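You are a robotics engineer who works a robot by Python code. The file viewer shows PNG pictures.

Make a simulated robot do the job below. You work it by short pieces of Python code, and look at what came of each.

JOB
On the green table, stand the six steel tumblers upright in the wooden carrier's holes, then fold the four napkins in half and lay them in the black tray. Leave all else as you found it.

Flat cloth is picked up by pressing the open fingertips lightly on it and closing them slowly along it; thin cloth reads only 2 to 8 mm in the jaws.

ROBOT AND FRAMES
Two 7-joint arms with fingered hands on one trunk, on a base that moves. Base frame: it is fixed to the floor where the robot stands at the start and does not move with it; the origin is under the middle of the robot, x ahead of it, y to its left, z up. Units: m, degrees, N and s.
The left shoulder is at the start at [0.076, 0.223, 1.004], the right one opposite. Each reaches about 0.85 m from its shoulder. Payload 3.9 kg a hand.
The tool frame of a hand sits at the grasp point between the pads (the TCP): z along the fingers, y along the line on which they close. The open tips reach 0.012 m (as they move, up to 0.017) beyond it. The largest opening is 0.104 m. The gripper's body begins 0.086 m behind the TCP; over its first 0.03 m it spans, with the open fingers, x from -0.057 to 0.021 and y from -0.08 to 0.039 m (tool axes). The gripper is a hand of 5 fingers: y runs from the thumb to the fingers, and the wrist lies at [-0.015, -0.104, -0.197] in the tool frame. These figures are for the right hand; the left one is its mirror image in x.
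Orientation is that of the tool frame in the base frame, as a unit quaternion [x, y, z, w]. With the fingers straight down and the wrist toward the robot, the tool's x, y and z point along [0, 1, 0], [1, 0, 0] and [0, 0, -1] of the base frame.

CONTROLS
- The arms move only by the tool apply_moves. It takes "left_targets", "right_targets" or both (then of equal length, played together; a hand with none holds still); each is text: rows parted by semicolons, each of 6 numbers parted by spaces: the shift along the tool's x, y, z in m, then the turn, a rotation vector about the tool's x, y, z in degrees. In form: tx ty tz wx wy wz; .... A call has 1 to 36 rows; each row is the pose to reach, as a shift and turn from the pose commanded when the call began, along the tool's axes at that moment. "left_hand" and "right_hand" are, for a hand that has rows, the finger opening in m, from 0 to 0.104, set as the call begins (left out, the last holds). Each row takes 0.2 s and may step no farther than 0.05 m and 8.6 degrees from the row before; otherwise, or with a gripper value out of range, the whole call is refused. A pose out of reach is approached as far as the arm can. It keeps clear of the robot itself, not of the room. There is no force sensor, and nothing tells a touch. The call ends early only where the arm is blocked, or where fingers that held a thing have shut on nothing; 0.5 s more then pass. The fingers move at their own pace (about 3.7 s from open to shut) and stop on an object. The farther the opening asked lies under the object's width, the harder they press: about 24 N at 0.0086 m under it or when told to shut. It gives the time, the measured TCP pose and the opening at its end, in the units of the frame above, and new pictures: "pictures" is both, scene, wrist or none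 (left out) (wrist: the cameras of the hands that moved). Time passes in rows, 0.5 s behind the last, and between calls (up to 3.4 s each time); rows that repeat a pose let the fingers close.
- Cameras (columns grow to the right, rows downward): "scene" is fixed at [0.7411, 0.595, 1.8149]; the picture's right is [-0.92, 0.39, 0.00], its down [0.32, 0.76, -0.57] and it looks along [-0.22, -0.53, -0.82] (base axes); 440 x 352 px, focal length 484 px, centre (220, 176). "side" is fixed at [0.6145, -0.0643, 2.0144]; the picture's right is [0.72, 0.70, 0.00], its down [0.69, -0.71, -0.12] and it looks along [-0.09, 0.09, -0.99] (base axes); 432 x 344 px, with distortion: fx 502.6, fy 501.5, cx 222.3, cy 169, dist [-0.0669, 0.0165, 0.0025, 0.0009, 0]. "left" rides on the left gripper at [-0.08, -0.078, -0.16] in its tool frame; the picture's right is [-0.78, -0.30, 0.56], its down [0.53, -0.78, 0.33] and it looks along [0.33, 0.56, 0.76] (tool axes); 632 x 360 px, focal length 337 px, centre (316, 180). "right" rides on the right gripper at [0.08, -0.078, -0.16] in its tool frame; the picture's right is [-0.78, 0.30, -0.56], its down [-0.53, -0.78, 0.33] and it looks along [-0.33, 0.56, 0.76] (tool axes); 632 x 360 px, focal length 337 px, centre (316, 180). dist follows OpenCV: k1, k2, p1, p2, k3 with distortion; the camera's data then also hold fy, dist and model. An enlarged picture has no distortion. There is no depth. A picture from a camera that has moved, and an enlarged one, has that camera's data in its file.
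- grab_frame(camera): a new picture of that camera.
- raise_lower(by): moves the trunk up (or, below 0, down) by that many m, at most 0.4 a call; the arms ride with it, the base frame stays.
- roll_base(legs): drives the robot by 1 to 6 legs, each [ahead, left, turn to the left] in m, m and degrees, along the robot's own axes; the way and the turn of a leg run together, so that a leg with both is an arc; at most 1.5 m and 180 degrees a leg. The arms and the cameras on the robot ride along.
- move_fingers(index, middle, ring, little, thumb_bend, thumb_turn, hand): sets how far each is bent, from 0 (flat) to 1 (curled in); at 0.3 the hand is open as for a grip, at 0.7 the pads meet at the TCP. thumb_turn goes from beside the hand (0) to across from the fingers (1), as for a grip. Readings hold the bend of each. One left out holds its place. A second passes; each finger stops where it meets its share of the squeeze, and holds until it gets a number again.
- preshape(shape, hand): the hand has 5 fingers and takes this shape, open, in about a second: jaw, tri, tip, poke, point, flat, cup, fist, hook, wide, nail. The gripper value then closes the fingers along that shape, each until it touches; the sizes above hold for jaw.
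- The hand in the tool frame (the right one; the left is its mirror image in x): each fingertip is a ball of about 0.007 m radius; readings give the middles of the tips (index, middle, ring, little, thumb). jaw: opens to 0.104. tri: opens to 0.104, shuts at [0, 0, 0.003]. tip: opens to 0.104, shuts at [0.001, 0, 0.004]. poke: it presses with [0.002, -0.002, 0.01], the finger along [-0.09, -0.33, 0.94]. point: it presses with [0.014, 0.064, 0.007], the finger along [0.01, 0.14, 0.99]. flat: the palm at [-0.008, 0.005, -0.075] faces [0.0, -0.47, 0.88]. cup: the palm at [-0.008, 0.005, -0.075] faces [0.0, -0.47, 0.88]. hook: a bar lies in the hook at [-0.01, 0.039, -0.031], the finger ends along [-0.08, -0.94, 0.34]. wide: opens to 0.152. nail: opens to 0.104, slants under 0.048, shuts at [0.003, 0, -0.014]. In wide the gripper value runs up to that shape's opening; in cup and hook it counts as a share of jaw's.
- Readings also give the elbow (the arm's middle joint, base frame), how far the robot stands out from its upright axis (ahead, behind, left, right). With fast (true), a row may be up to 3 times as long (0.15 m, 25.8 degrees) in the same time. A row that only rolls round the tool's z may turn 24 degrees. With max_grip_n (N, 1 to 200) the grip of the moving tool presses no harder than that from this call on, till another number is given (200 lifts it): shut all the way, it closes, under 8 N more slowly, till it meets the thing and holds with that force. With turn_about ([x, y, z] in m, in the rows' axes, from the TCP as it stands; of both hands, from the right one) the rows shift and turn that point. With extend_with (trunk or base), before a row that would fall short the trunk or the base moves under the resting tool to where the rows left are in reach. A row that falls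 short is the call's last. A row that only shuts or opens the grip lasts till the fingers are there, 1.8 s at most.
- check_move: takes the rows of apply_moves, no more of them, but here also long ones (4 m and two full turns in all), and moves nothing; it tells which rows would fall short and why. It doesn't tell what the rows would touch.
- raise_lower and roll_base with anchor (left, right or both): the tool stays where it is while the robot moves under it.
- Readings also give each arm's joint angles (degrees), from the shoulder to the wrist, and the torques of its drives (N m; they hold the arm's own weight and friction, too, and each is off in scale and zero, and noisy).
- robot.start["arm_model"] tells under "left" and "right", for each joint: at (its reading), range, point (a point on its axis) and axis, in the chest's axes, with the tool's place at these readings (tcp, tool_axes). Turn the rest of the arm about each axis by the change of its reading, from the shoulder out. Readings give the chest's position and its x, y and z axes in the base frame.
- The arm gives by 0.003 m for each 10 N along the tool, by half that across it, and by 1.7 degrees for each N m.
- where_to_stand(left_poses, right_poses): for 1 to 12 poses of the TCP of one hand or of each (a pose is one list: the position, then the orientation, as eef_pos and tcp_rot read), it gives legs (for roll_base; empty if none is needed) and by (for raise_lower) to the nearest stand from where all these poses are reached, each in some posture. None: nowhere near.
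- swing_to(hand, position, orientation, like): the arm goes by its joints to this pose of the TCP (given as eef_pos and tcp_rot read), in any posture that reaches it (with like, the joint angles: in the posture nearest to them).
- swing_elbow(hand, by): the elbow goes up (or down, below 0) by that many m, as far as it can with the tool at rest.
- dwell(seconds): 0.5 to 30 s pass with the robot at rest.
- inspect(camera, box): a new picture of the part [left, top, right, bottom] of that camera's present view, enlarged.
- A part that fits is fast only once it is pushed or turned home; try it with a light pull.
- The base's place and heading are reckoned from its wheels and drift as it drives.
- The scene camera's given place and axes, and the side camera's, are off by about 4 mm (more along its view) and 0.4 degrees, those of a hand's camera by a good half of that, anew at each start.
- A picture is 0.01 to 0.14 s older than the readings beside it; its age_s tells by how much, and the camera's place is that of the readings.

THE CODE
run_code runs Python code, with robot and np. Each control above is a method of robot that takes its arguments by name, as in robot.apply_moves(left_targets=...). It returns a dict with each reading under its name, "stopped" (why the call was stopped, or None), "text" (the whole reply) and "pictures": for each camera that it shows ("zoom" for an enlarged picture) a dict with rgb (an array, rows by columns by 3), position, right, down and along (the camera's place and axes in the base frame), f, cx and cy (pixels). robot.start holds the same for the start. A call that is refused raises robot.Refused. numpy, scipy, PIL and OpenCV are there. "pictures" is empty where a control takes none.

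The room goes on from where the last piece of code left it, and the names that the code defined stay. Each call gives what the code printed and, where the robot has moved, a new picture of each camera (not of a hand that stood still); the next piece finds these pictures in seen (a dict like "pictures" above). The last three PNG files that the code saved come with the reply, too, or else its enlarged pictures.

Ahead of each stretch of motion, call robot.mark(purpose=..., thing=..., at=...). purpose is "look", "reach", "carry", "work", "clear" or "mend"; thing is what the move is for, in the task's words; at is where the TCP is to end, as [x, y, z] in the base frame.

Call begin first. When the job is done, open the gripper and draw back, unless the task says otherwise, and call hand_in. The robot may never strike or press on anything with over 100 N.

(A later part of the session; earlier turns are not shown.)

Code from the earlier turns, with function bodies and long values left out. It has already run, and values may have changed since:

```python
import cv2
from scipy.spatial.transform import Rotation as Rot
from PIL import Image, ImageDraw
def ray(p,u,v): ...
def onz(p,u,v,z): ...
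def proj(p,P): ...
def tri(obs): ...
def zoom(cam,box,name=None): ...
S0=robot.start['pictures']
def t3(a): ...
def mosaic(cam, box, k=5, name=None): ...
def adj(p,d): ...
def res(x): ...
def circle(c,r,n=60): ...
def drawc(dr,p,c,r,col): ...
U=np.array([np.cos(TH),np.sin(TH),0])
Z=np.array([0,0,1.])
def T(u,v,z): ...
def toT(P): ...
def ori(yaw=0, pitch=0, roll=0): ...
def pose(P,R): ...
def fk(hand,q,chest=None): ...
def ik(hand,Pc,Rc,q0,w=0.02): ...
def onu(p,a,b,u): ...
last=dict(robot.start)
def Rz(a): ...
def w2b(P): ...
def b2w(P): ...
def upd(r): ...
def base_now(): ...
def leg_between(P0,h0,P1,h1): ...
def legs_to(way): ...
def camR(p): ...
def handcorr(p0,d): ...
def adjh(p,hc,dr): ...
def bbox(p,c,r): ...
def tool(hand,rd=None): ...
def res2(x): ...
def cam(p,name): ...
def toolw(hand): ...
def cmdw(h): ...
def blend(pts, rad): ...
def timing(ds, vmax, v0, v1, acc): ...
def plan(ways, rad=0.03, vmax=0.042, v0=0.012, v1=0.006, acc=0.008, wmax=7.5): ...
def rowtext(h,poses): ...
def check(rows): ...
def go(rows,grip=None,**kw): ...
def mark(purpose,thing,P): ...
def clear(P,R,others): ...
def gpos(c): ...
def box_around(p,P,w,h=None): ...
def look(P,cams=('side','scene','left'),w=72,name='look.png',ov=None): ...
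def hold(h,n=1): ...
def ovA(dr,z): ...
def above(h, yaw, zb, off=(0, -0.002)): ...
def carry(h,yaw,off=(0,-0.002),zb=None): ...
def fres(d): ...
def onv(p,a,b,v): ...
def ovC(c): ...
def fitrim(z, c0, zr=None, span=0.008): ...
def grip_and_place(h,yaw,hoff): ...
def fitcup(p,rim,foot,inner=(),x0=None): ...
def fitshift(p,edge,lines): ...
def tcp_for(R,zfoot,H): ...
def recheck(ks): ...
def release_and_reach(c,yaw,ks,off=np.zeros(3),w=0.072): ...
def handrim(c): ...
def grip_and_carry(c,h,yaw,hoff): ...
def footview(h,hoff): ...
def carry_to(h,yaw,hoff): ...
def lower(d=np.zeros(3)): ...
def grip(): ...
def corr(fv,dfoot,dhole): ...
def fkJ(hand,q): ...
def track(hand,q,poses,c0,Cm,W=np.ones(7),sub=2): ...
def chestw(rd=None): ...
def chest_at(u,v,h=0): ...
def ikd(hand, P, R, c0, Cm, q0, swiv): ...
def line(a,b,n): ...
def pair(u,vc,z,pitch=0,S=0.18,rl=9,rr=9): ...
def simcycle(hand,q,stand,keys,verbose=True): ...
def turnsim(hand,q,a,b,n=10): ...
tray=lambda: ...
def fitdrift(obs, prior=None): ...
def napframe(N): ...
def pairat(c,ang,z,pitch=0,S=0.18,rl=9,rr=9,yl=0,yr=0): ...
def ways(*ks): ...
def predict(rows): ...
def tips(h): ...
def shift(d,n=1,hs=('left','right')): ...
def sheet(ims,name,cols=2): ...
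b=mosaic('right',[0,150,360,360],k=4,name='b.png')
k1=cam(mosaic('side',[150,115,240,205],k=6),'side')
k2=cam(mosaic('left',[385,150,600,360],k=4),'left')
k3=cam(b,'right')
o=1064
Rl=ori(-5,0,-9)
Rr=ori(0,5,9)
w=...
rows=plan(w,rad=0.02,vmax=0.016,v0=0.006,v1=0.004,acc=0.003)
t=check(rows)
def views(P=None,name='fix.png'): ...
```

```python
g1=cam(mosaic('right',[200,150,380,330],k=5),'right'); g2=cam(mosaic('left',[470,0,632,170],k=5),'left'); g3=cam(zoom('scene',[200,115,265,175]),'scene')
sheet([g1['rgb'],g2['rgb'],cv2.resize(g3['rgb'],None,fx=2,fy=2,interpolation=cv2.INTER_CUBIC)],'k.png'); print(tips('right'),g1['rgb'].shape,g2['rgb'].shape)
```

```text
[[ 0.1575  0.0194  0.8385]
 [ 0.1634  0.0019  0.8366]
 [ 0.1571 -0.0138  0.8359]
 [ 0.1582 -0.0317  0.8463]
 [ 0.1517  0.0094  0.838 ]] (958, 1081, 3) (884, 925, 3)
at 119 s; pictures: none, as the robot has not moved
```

View /workdir/runs/start0/k.png

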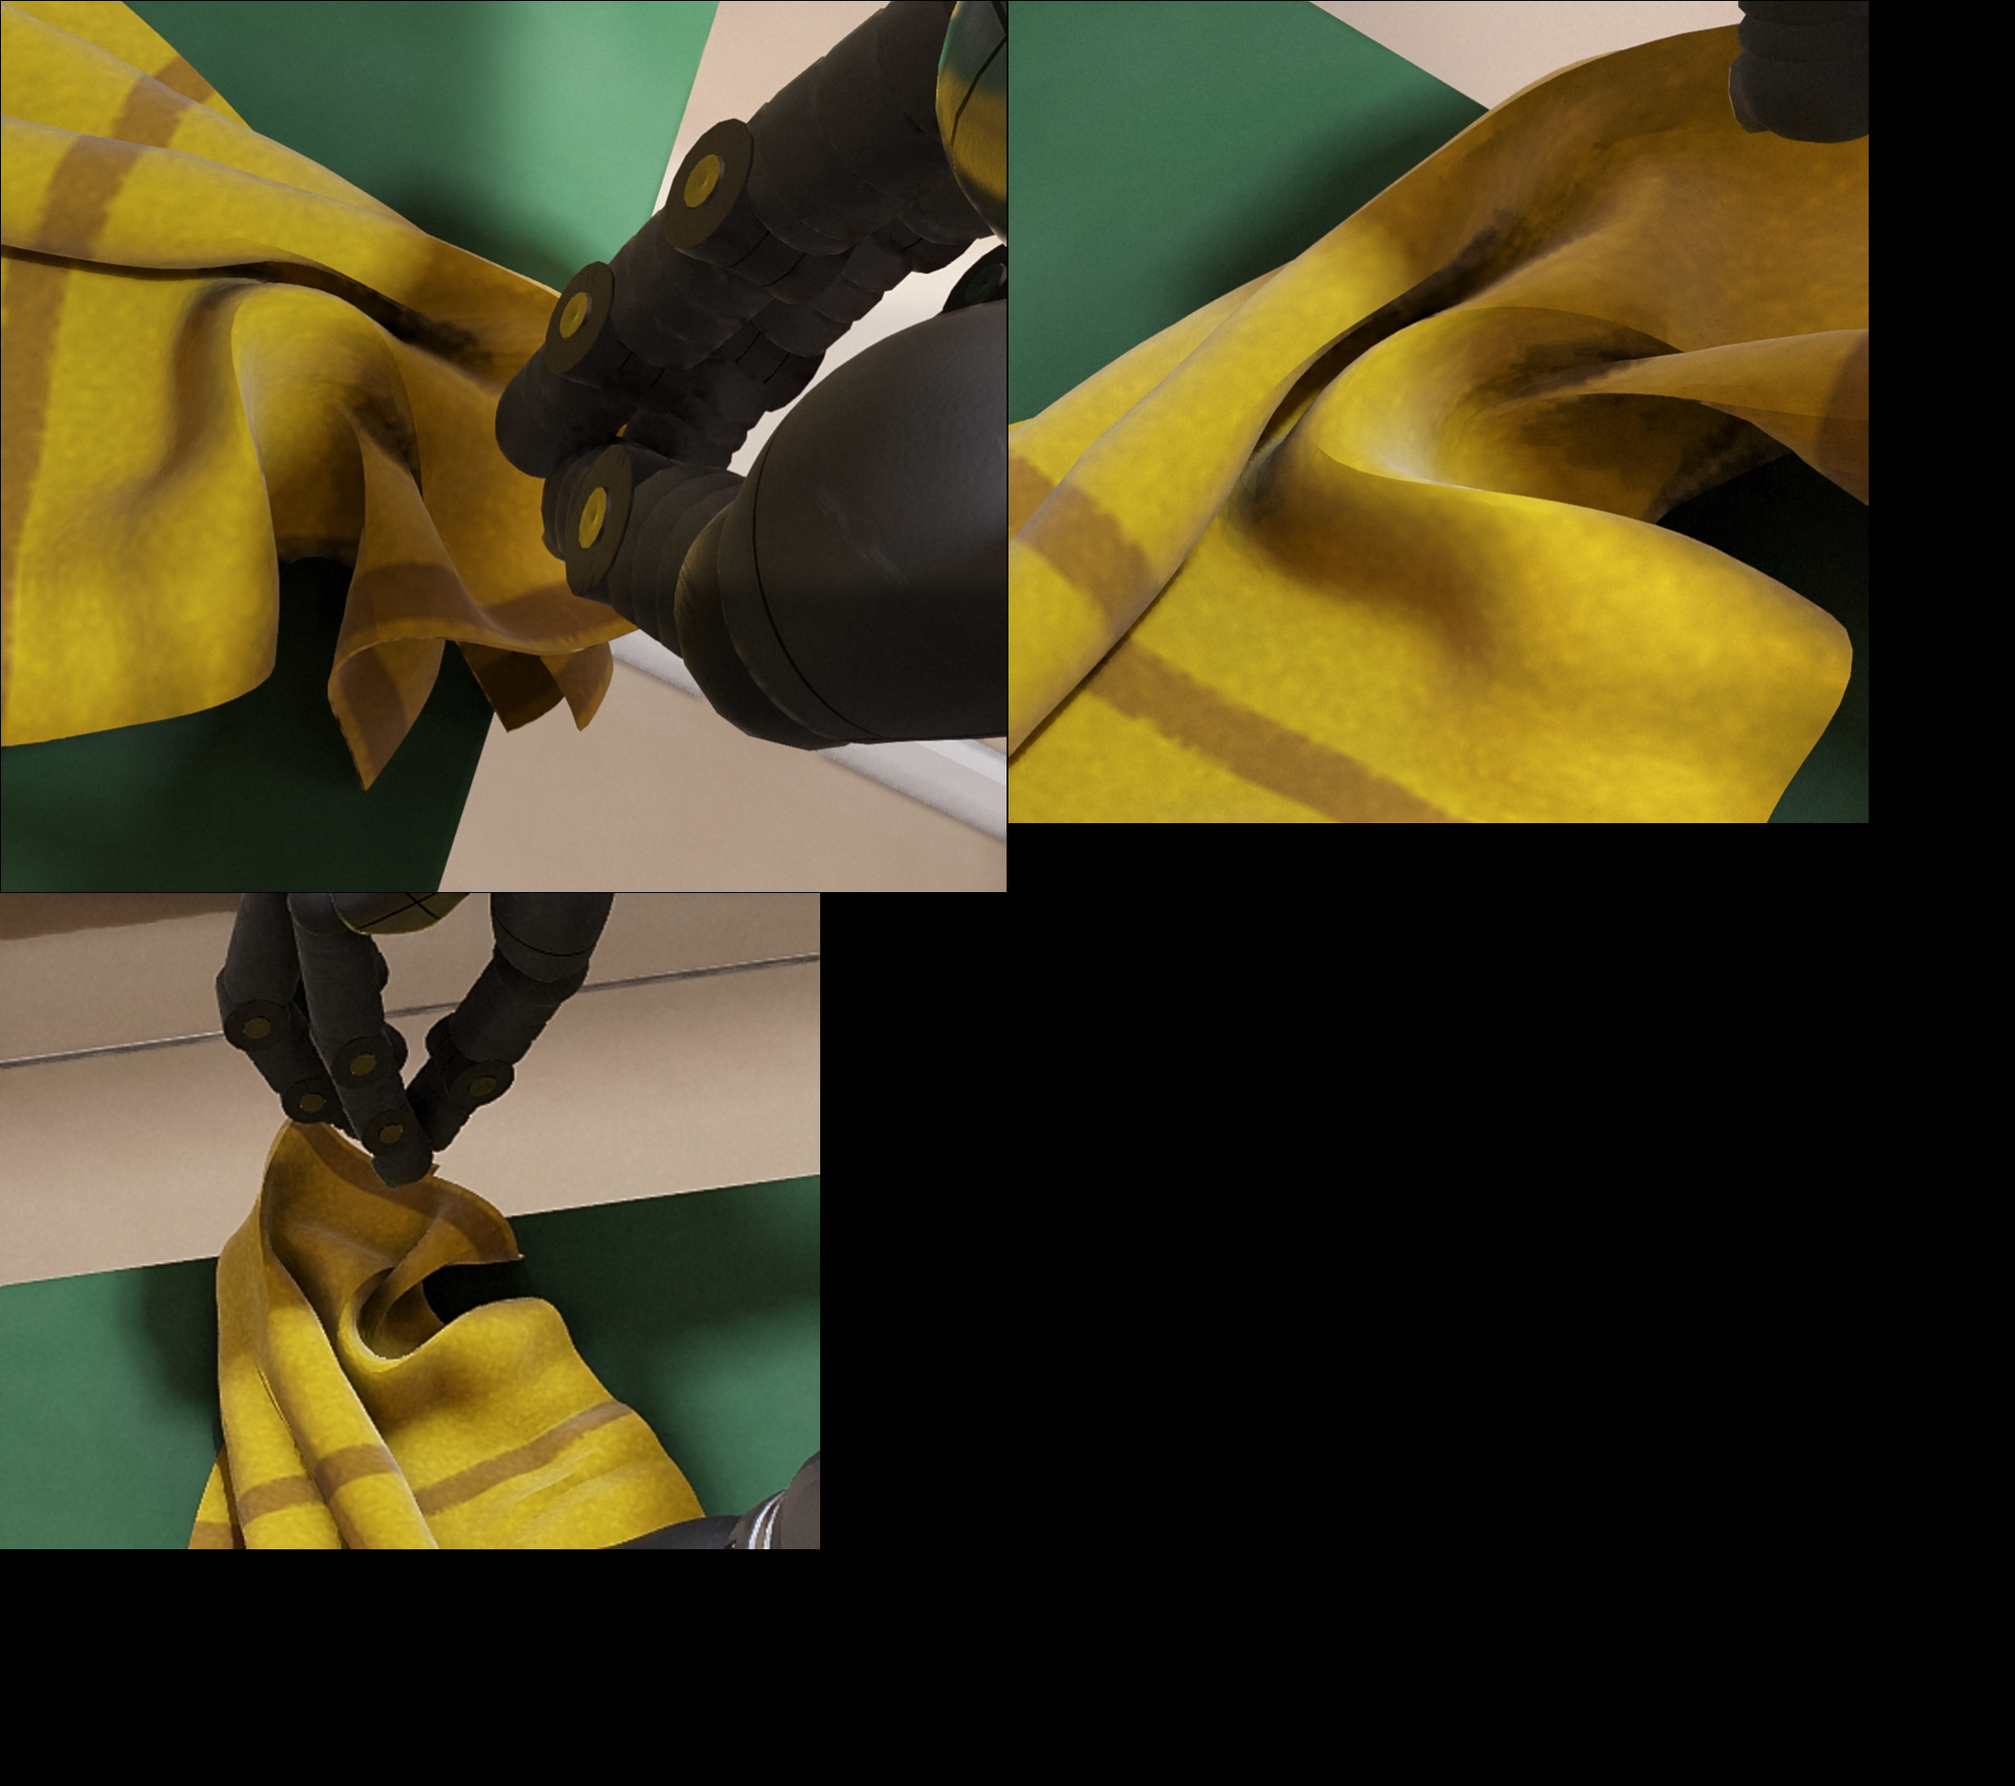

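```python
k1=cam(mosaic('side',[140,115,240,215],k=6,name='k1.png'),'side')
mark('mend','yellow napkin',T(0.11,0.18,0.80))
w={'left':[(T(0.150,0.188,0.825),ori(3,0,-9)),(T(0.125,0.185,0.825),ori(12,0,-9))],'right':[(T(0.17,0.012,0.89),ori(10,0,9)),(T(0.29,0.08,0.90),ori(45,0,9))]}
rows=plan(w,rad=0.03,vmax=0.03); predict(rows); print(check(rows))
```

```text
left 9 rows, margin J6 14 elbow end [-0.15  0.4   0.85] elbow vmax 0.428 wrist vmax 0.242
right 9 rows, margin J7 3 elbow end [ 0.06 -0.26  1.12] elbow vmax -0.258 wrist vmax -0.026
cameras apart 0.087
every row is in reach
at 119 s; pictures: scene, side, k1.png
```

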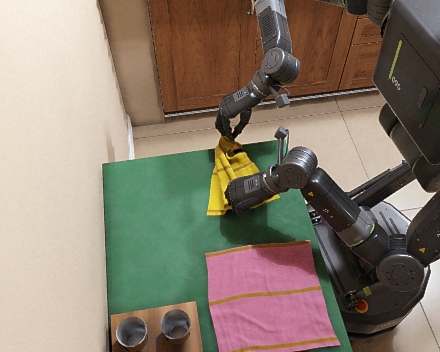

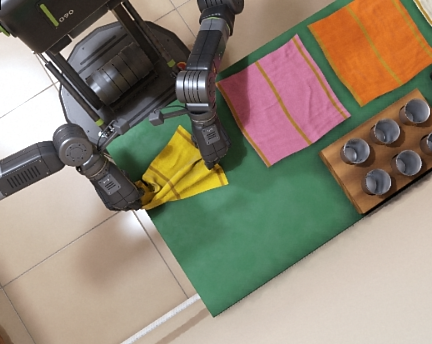

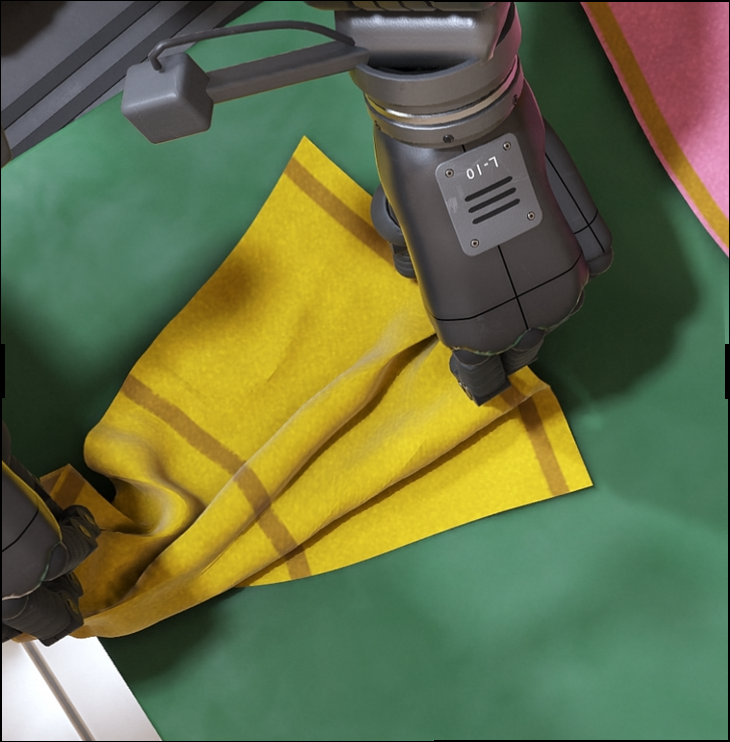

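```python
NL=toT(onz(k1,304,136,0.784)); NLe=toT(onz(k1,372,195,0.784)); NLn=toT(onz(k1,250,225,0.784)); FL=toT(onz(k1,593,486,0.784)); print(NL,NLe,NLn,FL)
e1=(NLe-NL)[:2]; e1/=np.linalg.norm(e1); e2=(NLn-NL)[:2]; e2/=np.linalg.norm(e2); yw=np.degrees(np.arctan2(e1[1],e1[0])); print(e1,e2,yw)
gl=NL[:2]+0.052*e1+0.024*e2; print(gl); Rl=ori(yw,0,-6)
w={'left':[(T(0.150,0.186,0.83),ori(3,0,-9)),(T(*gl,0.825),Rl),(T(*gl,0.7925),Rl)],'right':[(T(0.17,0.012,0.89),ori(5,0,9)),(T(0.26,0.04,0.90),ori(20,0,9)),(T(0.29,0.06,0.90),ori(25,0,9))]}
rows=plan(w,rad=0.02,vmax=0.03,v0=0.008,v1=0.003,acc=0.004); predict(rows); t=check(rows); print(t)
if t.startswith('every'):
    mark('mend','yellow napkin',T(*gl,0.7925)); r=go(rows,{'left':0.072}); print(tips('left'),last['left_joint torques'])
def lz(): return zoom('left',[225,150,455,330])['rgb']
def sz(P,w=56): return zoom('scene',box_around(cam(S0['scene'],'scene'),P,w,int(w*.8)))['rgb']
film=[lz()]; sheet(film,'film.png')
```

```text
[0.062  0.1838 0.784 ] [0.0991 0.1943 0.784 ] [0.0819 0.1443 0.784 ] [0.2531 0.2051 0.784 ]
[0.9625 0.2713] [ 0.4482 -0.894 ] 15.742574061632668
[0.1229 0.1765]
left 12 rows, margin J6 11 elbow end [-0.15  0.39  0.84] elbow vmax 0.427 wrist vmax 0.241
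right 12 rows, margin J4 12 elbow end [ 0.05 -0.28  1.12] elbow vmax -0.275 wrist vmax -0.025
cameras apart 0.08
every row is in reach
left 12 rows; at [0.1218 0.1777 0.792 ] off [-0.8  1.4 -0.5] deg 0.29 w 0.0689 q [33.7, 11.9, -58.1, 114.7, -0.2, -100.6, 68.4] elbow [-0.126  0.425  0.864]
right 12 rows; at [0.2896 0.0602 0.9013] off [-0.4  0.3  1.3] deg 0.18 w 0.0 q [90.9, 45.5, -93.9, 97.4, -111.4, 50.6, -134.3] elbow [ 0.046 -0.275  1.126]
["left joints allow a turn about the tool's z of: [250.0, -20.0]", "right joints allow a turn about the tool's z of: [160.0, -20.0]"]
[[0.1635 0.1874 0.7875]
 [0.1138 0.1901 0.8373]
 [0.1075 0.2054 0.8446]
 [0.1022 0.2162 0.8501]
 [0.0801 0.1656 0.7888]] [12.4, -1.27, 3.96, 7.13, -0.45, 0.02, -0.09]
at 122 s; pictures: scene, right, left, side, film.png
```

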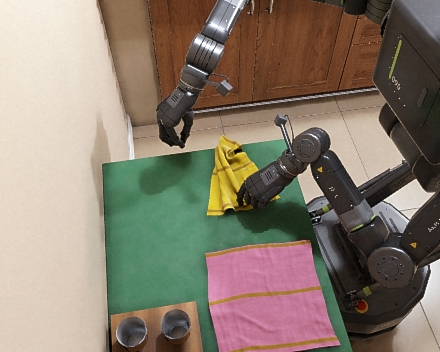

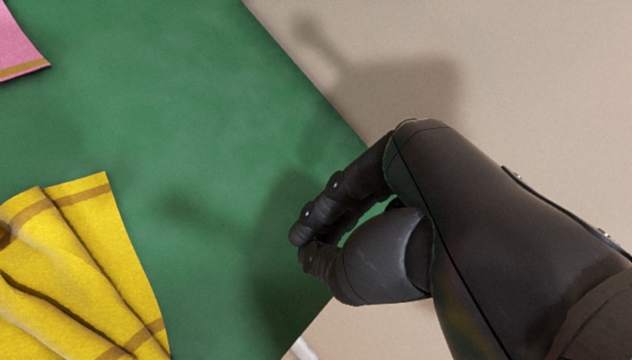

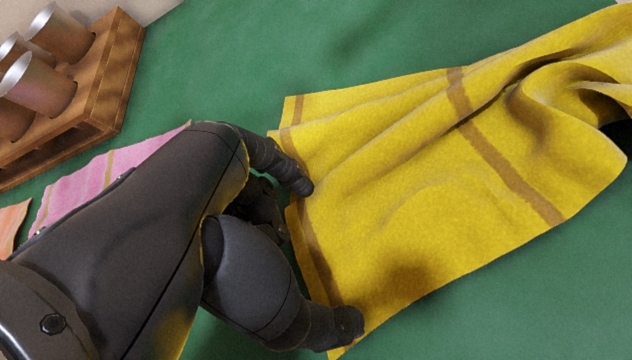

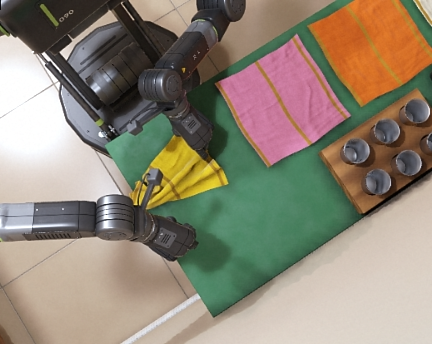

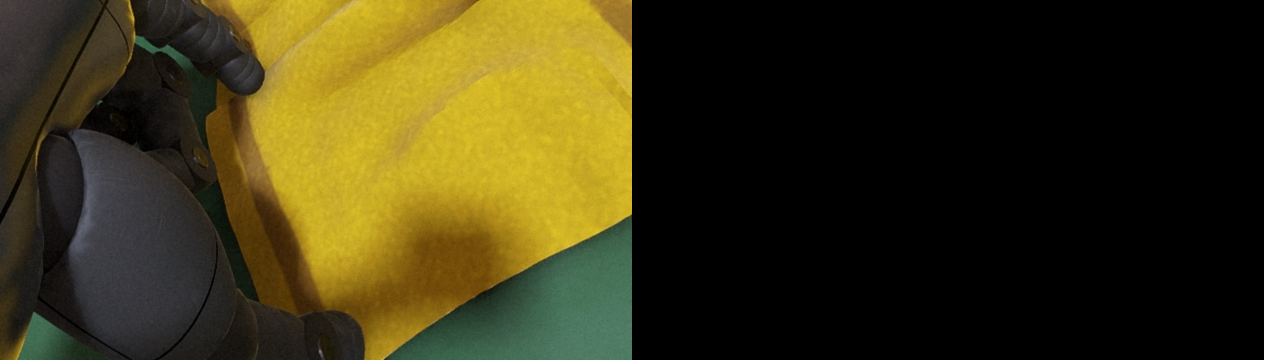

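```python
P,R=cmdw('left'); R2=R@Rot.from_euler('x',-0.8,degrees=True).as_matrix()
mark('mend','yellow napkin',P-0.0015*Z)
def brief(h):
    t=tips(h); print('   index',t[0],'thumb',t[4],'tq',last[h+'_joint torques'][:4])
go({'left':[(P-0.0015*Z,R2)]*2},{'left':0.05},max_grip_n=6); brief('left'); film.append(lz())
go(hold('left'),{'left':0.03}); brief('left'); film.append(lz())
go(hold('left'),{'left':0.014}); brief('left'); film.append(lz())
sheet(film,'film.png')
```

```text
left 2 rows; at [0.1213 0.1769 0.7921] off [-1.4  0.7  1.1] deg 0.56 w 0.056 q [33.6, 11.9, -58.2, 114.8, -0.4, -100.3, 68.5] elbow [-0.127  0.425  0.864]
["left joints allow a turn about the tool's z of: [260.0, -30.0]"]
   index [0.1524 0.185  0.7887] thumb [0.0839 0.1669 0.7887] tq [12.6, -1.56, 3.57, 5.53]
left 1 rows; at [0.121  0.1767 0.7924] off [-1.8  0.6  1.4] deg 0.48 w 0.0322 q [33.6, 11.9, -58.2, 114.9, -0.4, -100.4, 68.5] elbow [-0.127  0.425  0.864]
["left joints allow a turn about the tool's z of: [260.0, -30.0]"]
   index [0.1373 0.18   0.7897] thumb [0.0964 0.1701 0.7894] tq [12.31, -1.33, 3.33, 5.51]
left 1 rows; at [0.1215 0.1773 0.7914] off [-1.1  1.1  0.4] deg 0.48 w 0.0189 q [33.5, 12.0, -58.3, 114.8, -0.6, -100.2, 68.6] elbow [-0.127  0.426  0.864]
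["left joints allow a turn about the tool's z of: [260.0, -30.0]"]
   index [0.1306 0.1784 0.7894] thumb [0.1083 0.1731 0.7899] tq [12.02, -1.74, 3.11, 5.93]
at 126 s; pictures: scene, left, side, film.png
```

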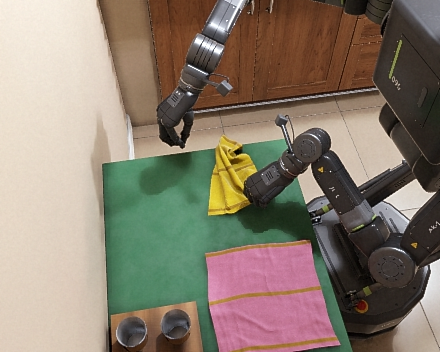

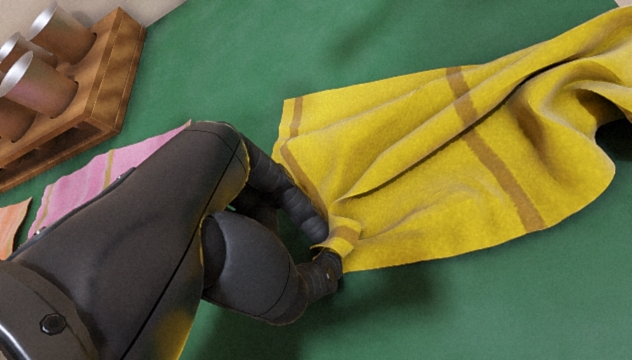

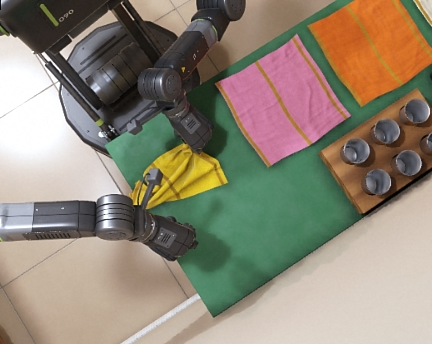

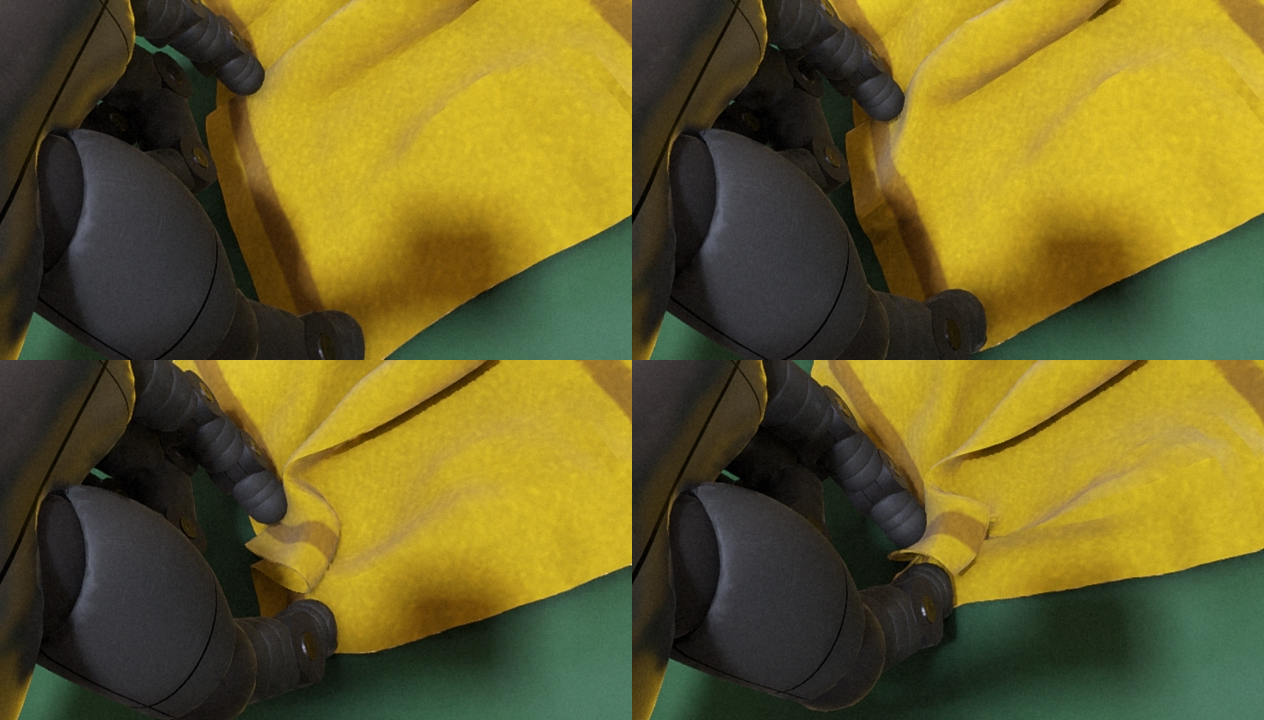

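```python
go(hold('left'),{'left':0.0},max_grip_n=6); brief('left'); print(last['left_fingertips'])
film=[zoom('left',[270,200,400,300])['rgb'],cv2.resize(sz(toolw('left')[0]),None,fx=1,fy=1)]
sheet(film,'film.png')
```

```text
left 1 rows; at [0.1215 0.1778 0.7911] off [-1.   1.6  0.1] deg 0.41 w 0.0123 q [33.5, 12.1, -58.3, 114.8, -0.6, -100.1, 68.6] elbow [-0.127  0.426  0.864]
["left joints allow a turn about the tool's z of: [260.0, -30.0]"]
   index [0.1281 0.1771 0.7894] thumb [0.1119 0.1754 0.7902] tq [12.76, -1.94, 3.61, 6.49]
[[-0.0023, 0.0061, 0.002], [0.0083, -0.0024, -0.059], [0.0254, -0.0039, -0.0658], [0.0368, -0.0058, -0.0714], [0.0003, -0.0099, 0.0008]]
at 126 s; pictures: scene, left, side, film.png
```

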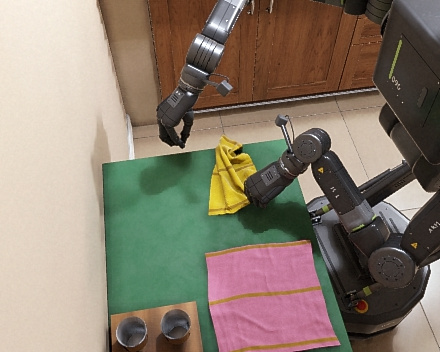

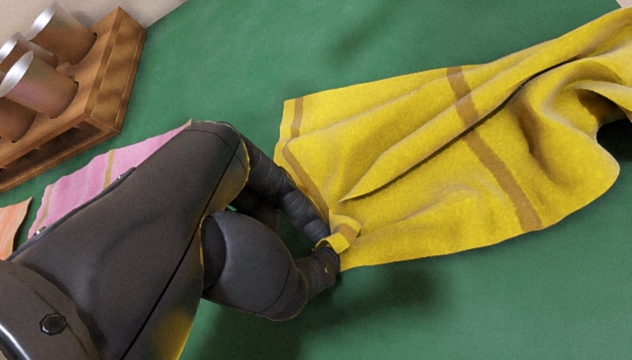

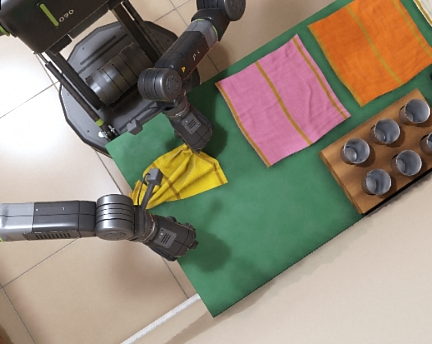

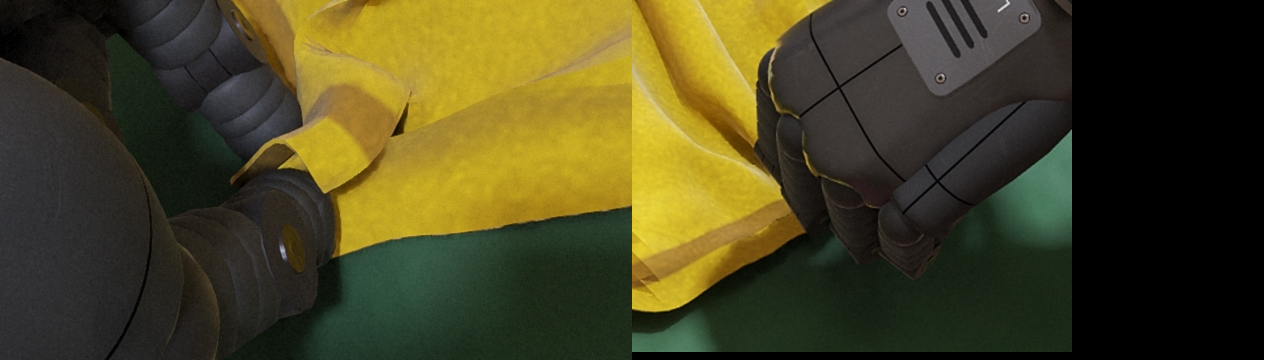

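```python
P,R=cmdw('left'); Pe=T(0.105,0.285,0.845)
rows=plan({'left':[(P+0.02*Z,R),(Pe,ori(-5,0,-9))]},rad=0.015,vmax=0.018,v0=0.004,v1=0.004,acc=0.003); predict(rows); print(check(rows))
mark('mend','yellow napkin',Pe); go(rows); brief('left'); print(last['left_fingertips'])
r=upd(robot.preshape(shape='tip',hand='right')); print(last['right_fingertips'],last['right_gripper_width'])
def views(P=None,name='fix.png',lb=[200,100,632,360],rb=[0,100,432,360]):
    P=toolw('left')[0] if P is None else P
    o={c:cam(mosaic(c,box_around(cam(S0[c],c),P,136,104),k=5),c) for c in ('side','scene')}
    o['left']=cam(zoom('left',lb),'left'); o['right']=cam(zoom('right',rb),'right')
    S_=Image.new('RGB',(1580,1000))
    for c,xy in (('side',(0,0)),('scene',(790,0)),('left',(0,630)),('right',(790,630))): S_.paste(Image.fromarray(o[c]['rgb']),xy)
    S_.save(name); return o
def px(o,c,x,y):
    dx,dy={'side':(0,0),'scene':(790,0),'left':(0,630),'right':(790,630)}[c]; return (o[c],x-dx,y-dy)
vw=views(T(0.16,0.17,0.8))
```

```text
left 11 rows, margin J6 13 elbow end [-0.17  0.55  0.91] elbow vmax 0.551 wrist vmax 0.340
every row is in reach
left 11 rows; at [0.1035 0.2872 0.8451] off [-0.9  2.5  0.1] deg 0.31 w 0.0101 q [32.6, 36.4, -40.7, 129.1, 31.1, -86.4, 47.3] elbow [-0.171  0.553  0.909]
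["left joints allow a turn about the tool's z of: [230.0, -40.0]"]
   index [0.1087 0.2847 0.8432] thumb [0.0937 0.2882 0.8443] tq [13.1, 1.46, 5.04, 5.37]
[[-0.0018, 0.0054, 0.0022], [0.0083, -0.0024, -0.059], [0.0254, -0.0039, -0.0658], [0.0368, -0.0058, -0.0714], [0.0003, -0.0099, 0.0008]]
[[0.0019, 0.0586, 0.0029], [-0.0092, -0.0047, -0.0462], [-0.0252, -0.0095, -0.0516], [-0.0366, -0.0081, -0.0581], [-0.0009, -0.0572, 0.0014]] 0.0983
at 130 s; pictures: scene, right, left, side, fix.png
```

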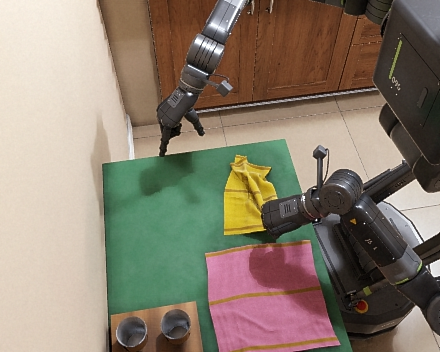

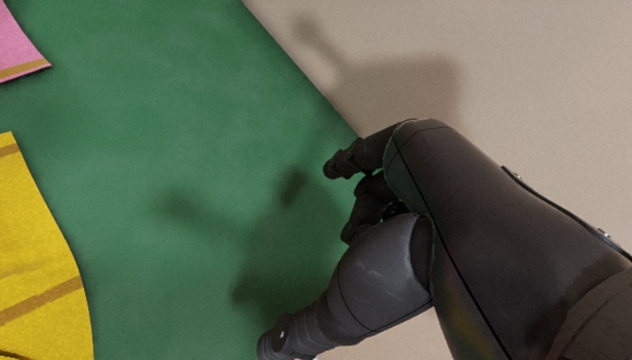

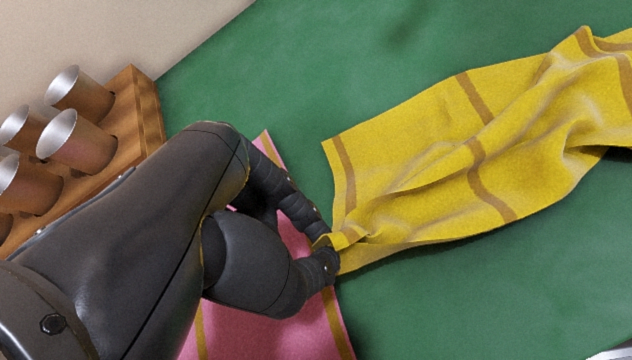

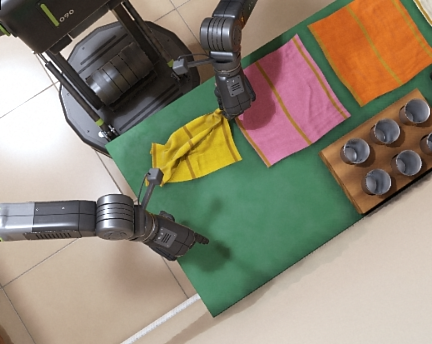

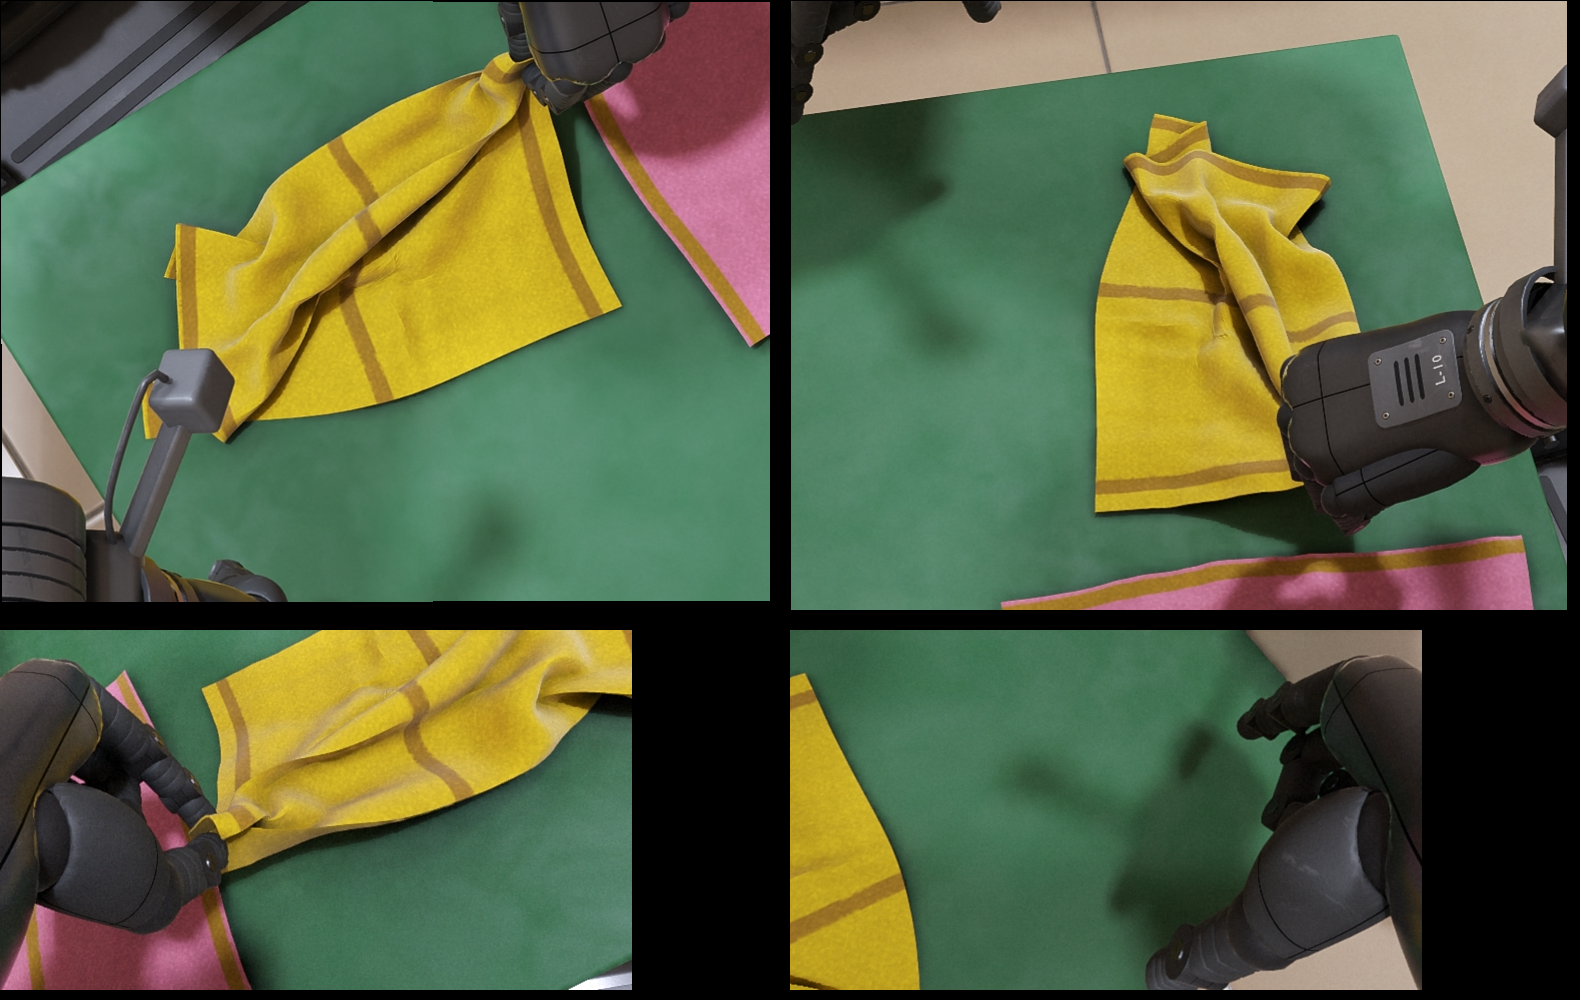

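```python
for n,obs in {'FL':[px(vw,'side',622,307),px(vw,'scene',1096,511),px(vw,'left',203,688),px(vw,'right',805,674)],'FR':[px(vw,'side',146,438),px(vw,'scene',1155,114)],'fold':[px(vw,'side',227,443),px(vw,'scene',1124,160)],
  'upper near':[px(vw,'side',178,224),px(vw,'scene',1329,177)]}.items():
    X,e=tri(obs); print(n,toT(X),e)
print('tab',toT(onz(*px(vw,'scene',1206,122),0.79)),'NR',toT(onz(*px(vw,'side',165,277),0.784)),'far edge',toT(onz(*px(vw,'side',388,401),0.784)),toT(onz(*px(vw,'side',255,419),0.784)))
a=zoom('scene',[222,148,278,192]); b=zoom('left',[540,0,632,100]); c=zoom('side',[135,135,192,195])
sheet([cv2.resize(x['rgb'],None,fx=1.6,fy=1.6,interpolation=cv2.INTER_CUBIC) for x in (a,c,b)],'k.png')
```

```text
FL [0.2197 0.2657 0.7838] [0.001, 0.0004, 0.0011, 0.0014]
FR [0.1466 0.0319 0.7811] [0.0004, 0.0004]
fold [0.1707 0.0648 0.7883] [0.0006, 0.0006]
upper near [0.0683 0.103  0.8016] [0.0003, 0.0003]
tab [0.1225 0.0485 0.79  ] NR [0.0833 0.0829 0.784 ] far edge [0.1966 0.1428 0.784 ] [0.1682 0.0826 0.784 ]
at 130 s; pictures: none, as the robot has not moved
```

View /workdir/runs/start0/k.png

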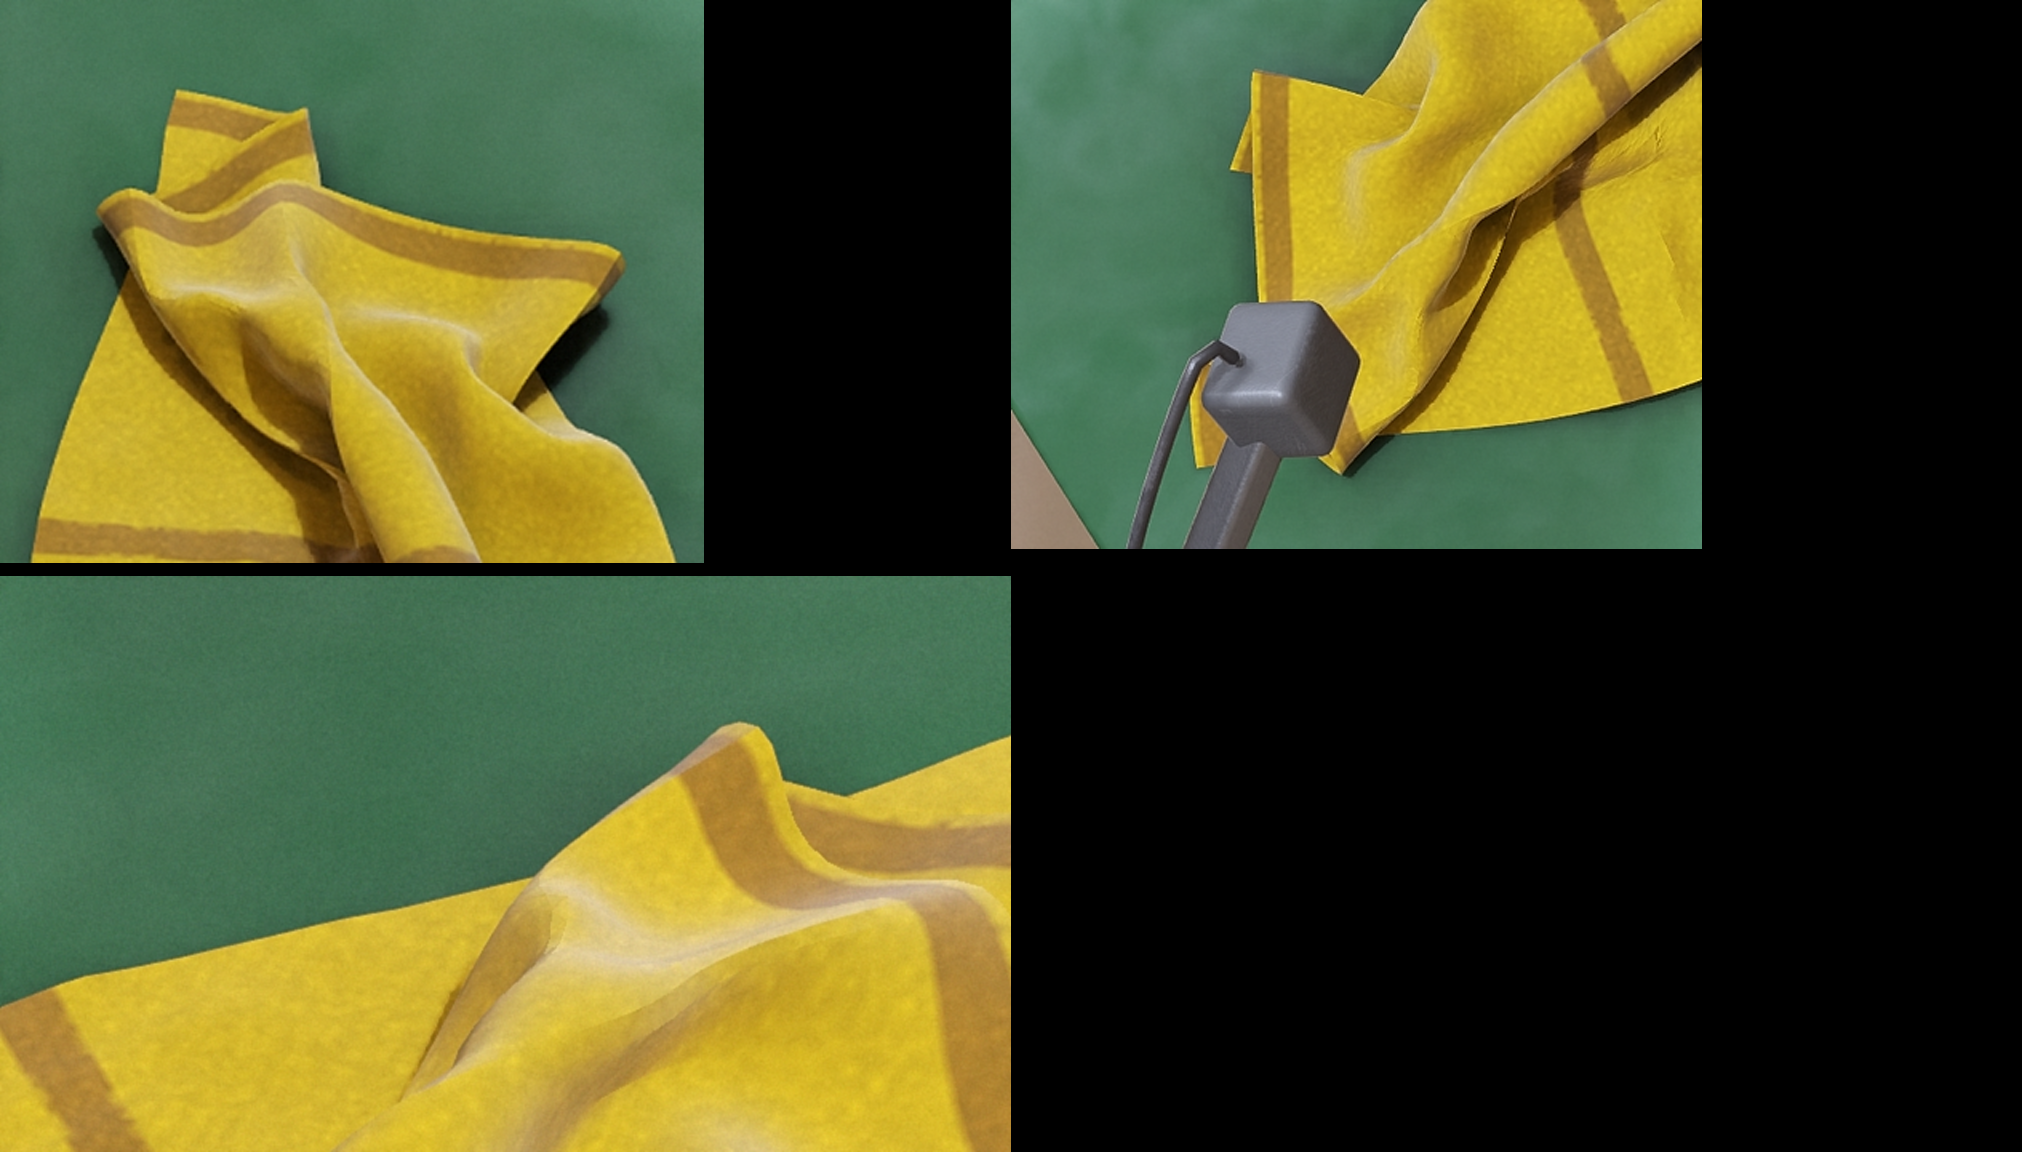

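```python
def thumb_at(h,uv,zc,R,w):
    # TCP that puts the middle of the thumb's tip at (u,v,zc) with the opening w
    return T(*uv,zc)-R@np.array([0,-(w/2+0.0075),0.0025])
Rl=ori(-3,0.5,-6); Rr=ori(0,15,5); WT=0.05
Pr=thumb_at('right',(0.143,0.0445),0.80,Rr,WT)
w={'left':[(T(0.098,0.278,0.815),Rl),(T(0.098,0.276,0.7905),Rl)],'right':[(Pr+0.04*Z+0.01*U,Rr),(Pr+0.01*Z,Rr)]}
rows=plan(w,rad=0.02,vmax=0.03,v0=0.008,v1=0.003,acc=0.004); predict(rows); t=check(rows); print(t)
if t.startswith('every'):
    mark('mend','yellow napkin',T(0.098,0.276,0.7905)); go(rows,{'right':WT}); brief('left'); brief('right'); film=[lz()]
    P,R=cmdw('left'); rows={'left':[(P+(0.012*U+0.001*Z)*t,R) for t in np.arange(1,15)/14]}
    go(rows,{'left':0.095}); brief('left'); film.append(lz()); film.append(zoom('right',[150,150,420,360])['rgb']); sheet(film,'film.png')
```

```text
left 11 rows, margin J4 16 elbow end [-0.19  0.54  0.89] elbow vmax 0.550 wrist vmax 0.339
right 11 rows, margin J5 -7 elbow end [ 0.02 -0.28  1.05] elbow vmax -0.280 wrist vmax 0.013
cameras apart 0.108
every row is in reach
left 11 rows; at [0.0964 0.2779 0.7914] off [-1.2  2.2  0.9] deg 0.12 w 0.0101 q [27.2, 34.7, -46.6, 126.3, 19.2, -82.2, 49.2] elbow [-0.19  0.54  0.89]
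right 11 rows; at [0.1721 0.0455 0.822 ] off [-1.4  1.6  1.2] deg 0.21 w 0.0486 q [107.1, 29.7, -141.7, 128.9, -164.2, 75.2, -42.1] elbow [ 0.08  -0.202  1.191]
["left joints allow a turn about the tool's z of: [230.0, -50.0]", "right joints allow a turn about the tool's z of: [290.0, 0.0]"]
   index [0.1017 0.2756 0.7894] thumb [0.0865 0.2786 0.7905] tq [9.82, 1.57, 3.23, 6.36]
   index [0.204  0.045  0.8259] thumb [0.14   0.0459 0.8101] tq [13.93, -0.6, 4.3, 1.9]
left 14 rows; at [0.1081 0.2775 0.7926] off [-1.5  1.9  1.1] deg 0.14 w 0.0948 q [28.6, 33.7, -46.4, 124.3, 20.0, -81.8, 48.3] elbow [-0.183  0.537  0.891]
["left joints allow a turn about the tool's z of: [230.0, -50.0]"]
   index [0.1505 0.2744 0.7867] thumb [0.0544 0.2803 0.7893] tq [11.65, 1.02, 3.98, 6.18]
at 137 s; pictures: scene, right, left, side, film.png
```

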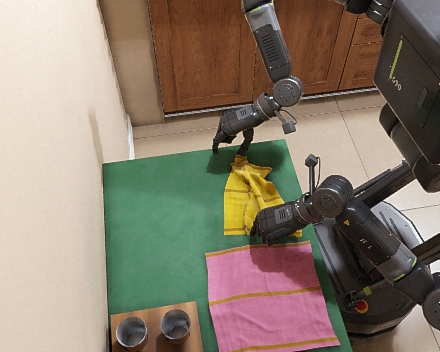

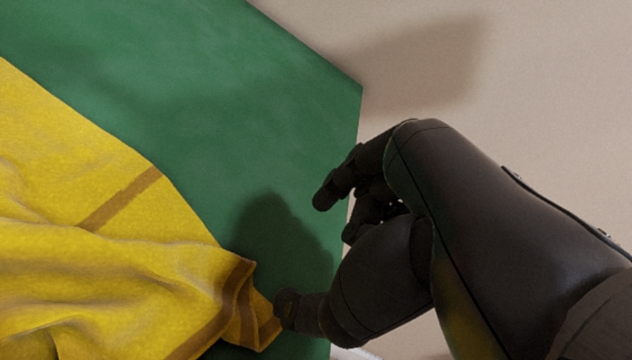

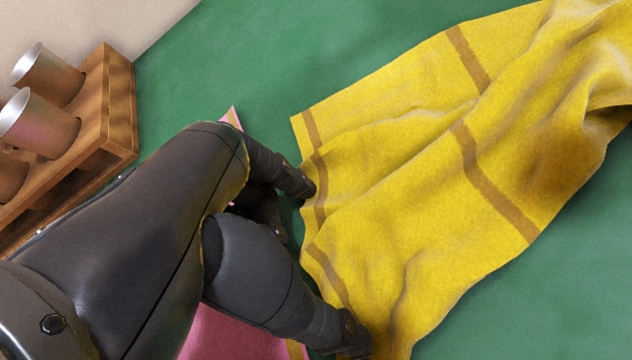

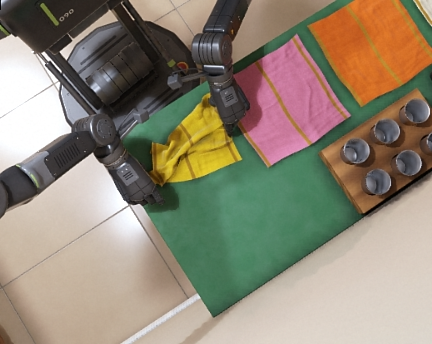

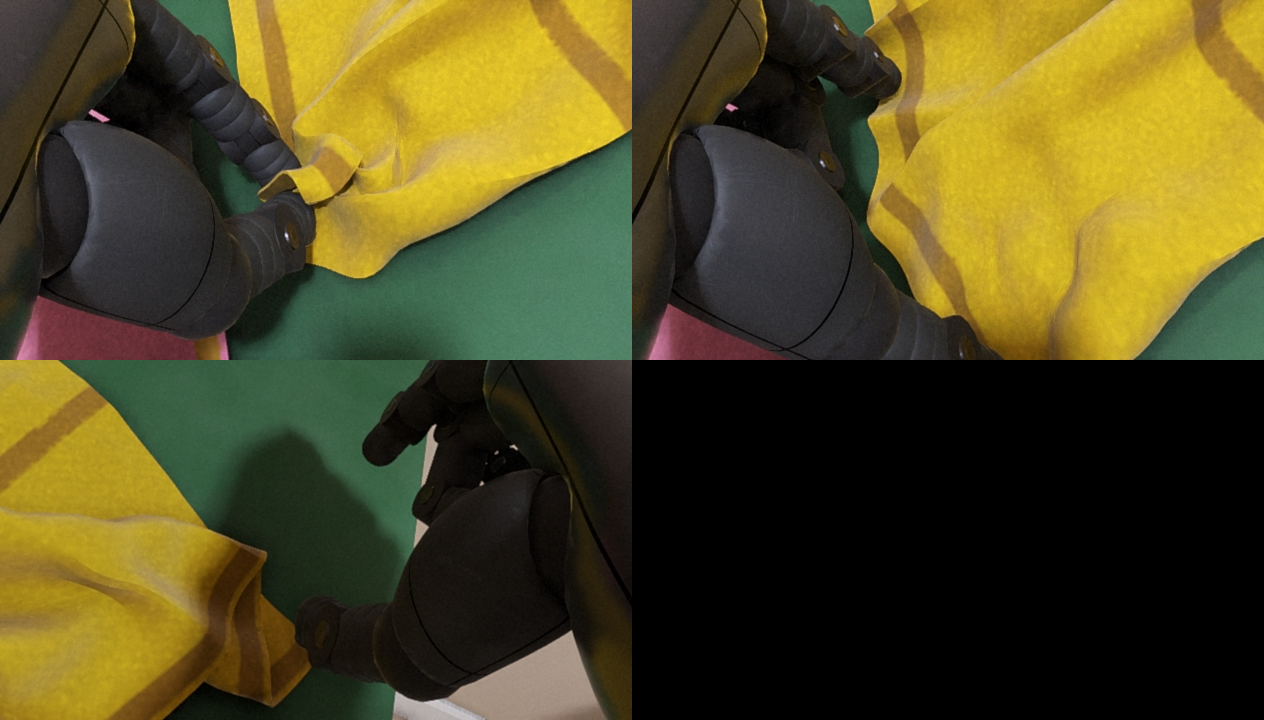

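```python
Rl=ori(0,15,-5); Pl=thumb_at('left',(0.209,0.2545),0.7878,Rl,WT); P0,R0_=cmdw('left')
Pr=thumb_at('right',(0.1455,0.043),0.7866,Rr,WT); P1,R1_=cmdw('right')
w={'left':[(P0+0.035*Z,R0_),(Pl+0.03*Z,Rl),(Pl,Rl)],'right':[(P1,R1_),(Pr+0.018*Z,Rr),(Pr,Rr)]}
rows=plan(w,rad=0.02,vmax=0.03,v0=0.008,v1=0.003,acc=0.004); predict(rows); t=check(rows); print(t)
if t.startswith('every'):
    mark('mend','yellow napkin',Pl); go(rows,{'left':WT}); brief('left'); brief('right')
    sheet([lz(),zoom('right',[150,150,420,360])['rgb']],'film.png')
```

```text
left 12 rows, margin J4 19 elbow end [-0.13  0.49  0.89] elbow vmax 0.535 wrist vmax 0.317
right 12 rows, margin J5 -3 elbow end [ 0.08 -0.2   1.17] elbow vmax -0.198 wrist vmax 0.012
cameras apart 0.092
right hand would fall short: row 11, 12 (row 11: joint 3, 5 at its end (1 is at the shoulder); short by 0.004 m and 1.0 degrees; another posture of the arm reaches the last pose; with extend_with the robot looks for a place from which the rows are in reach)
at 137 s; pictures: scene, side
```

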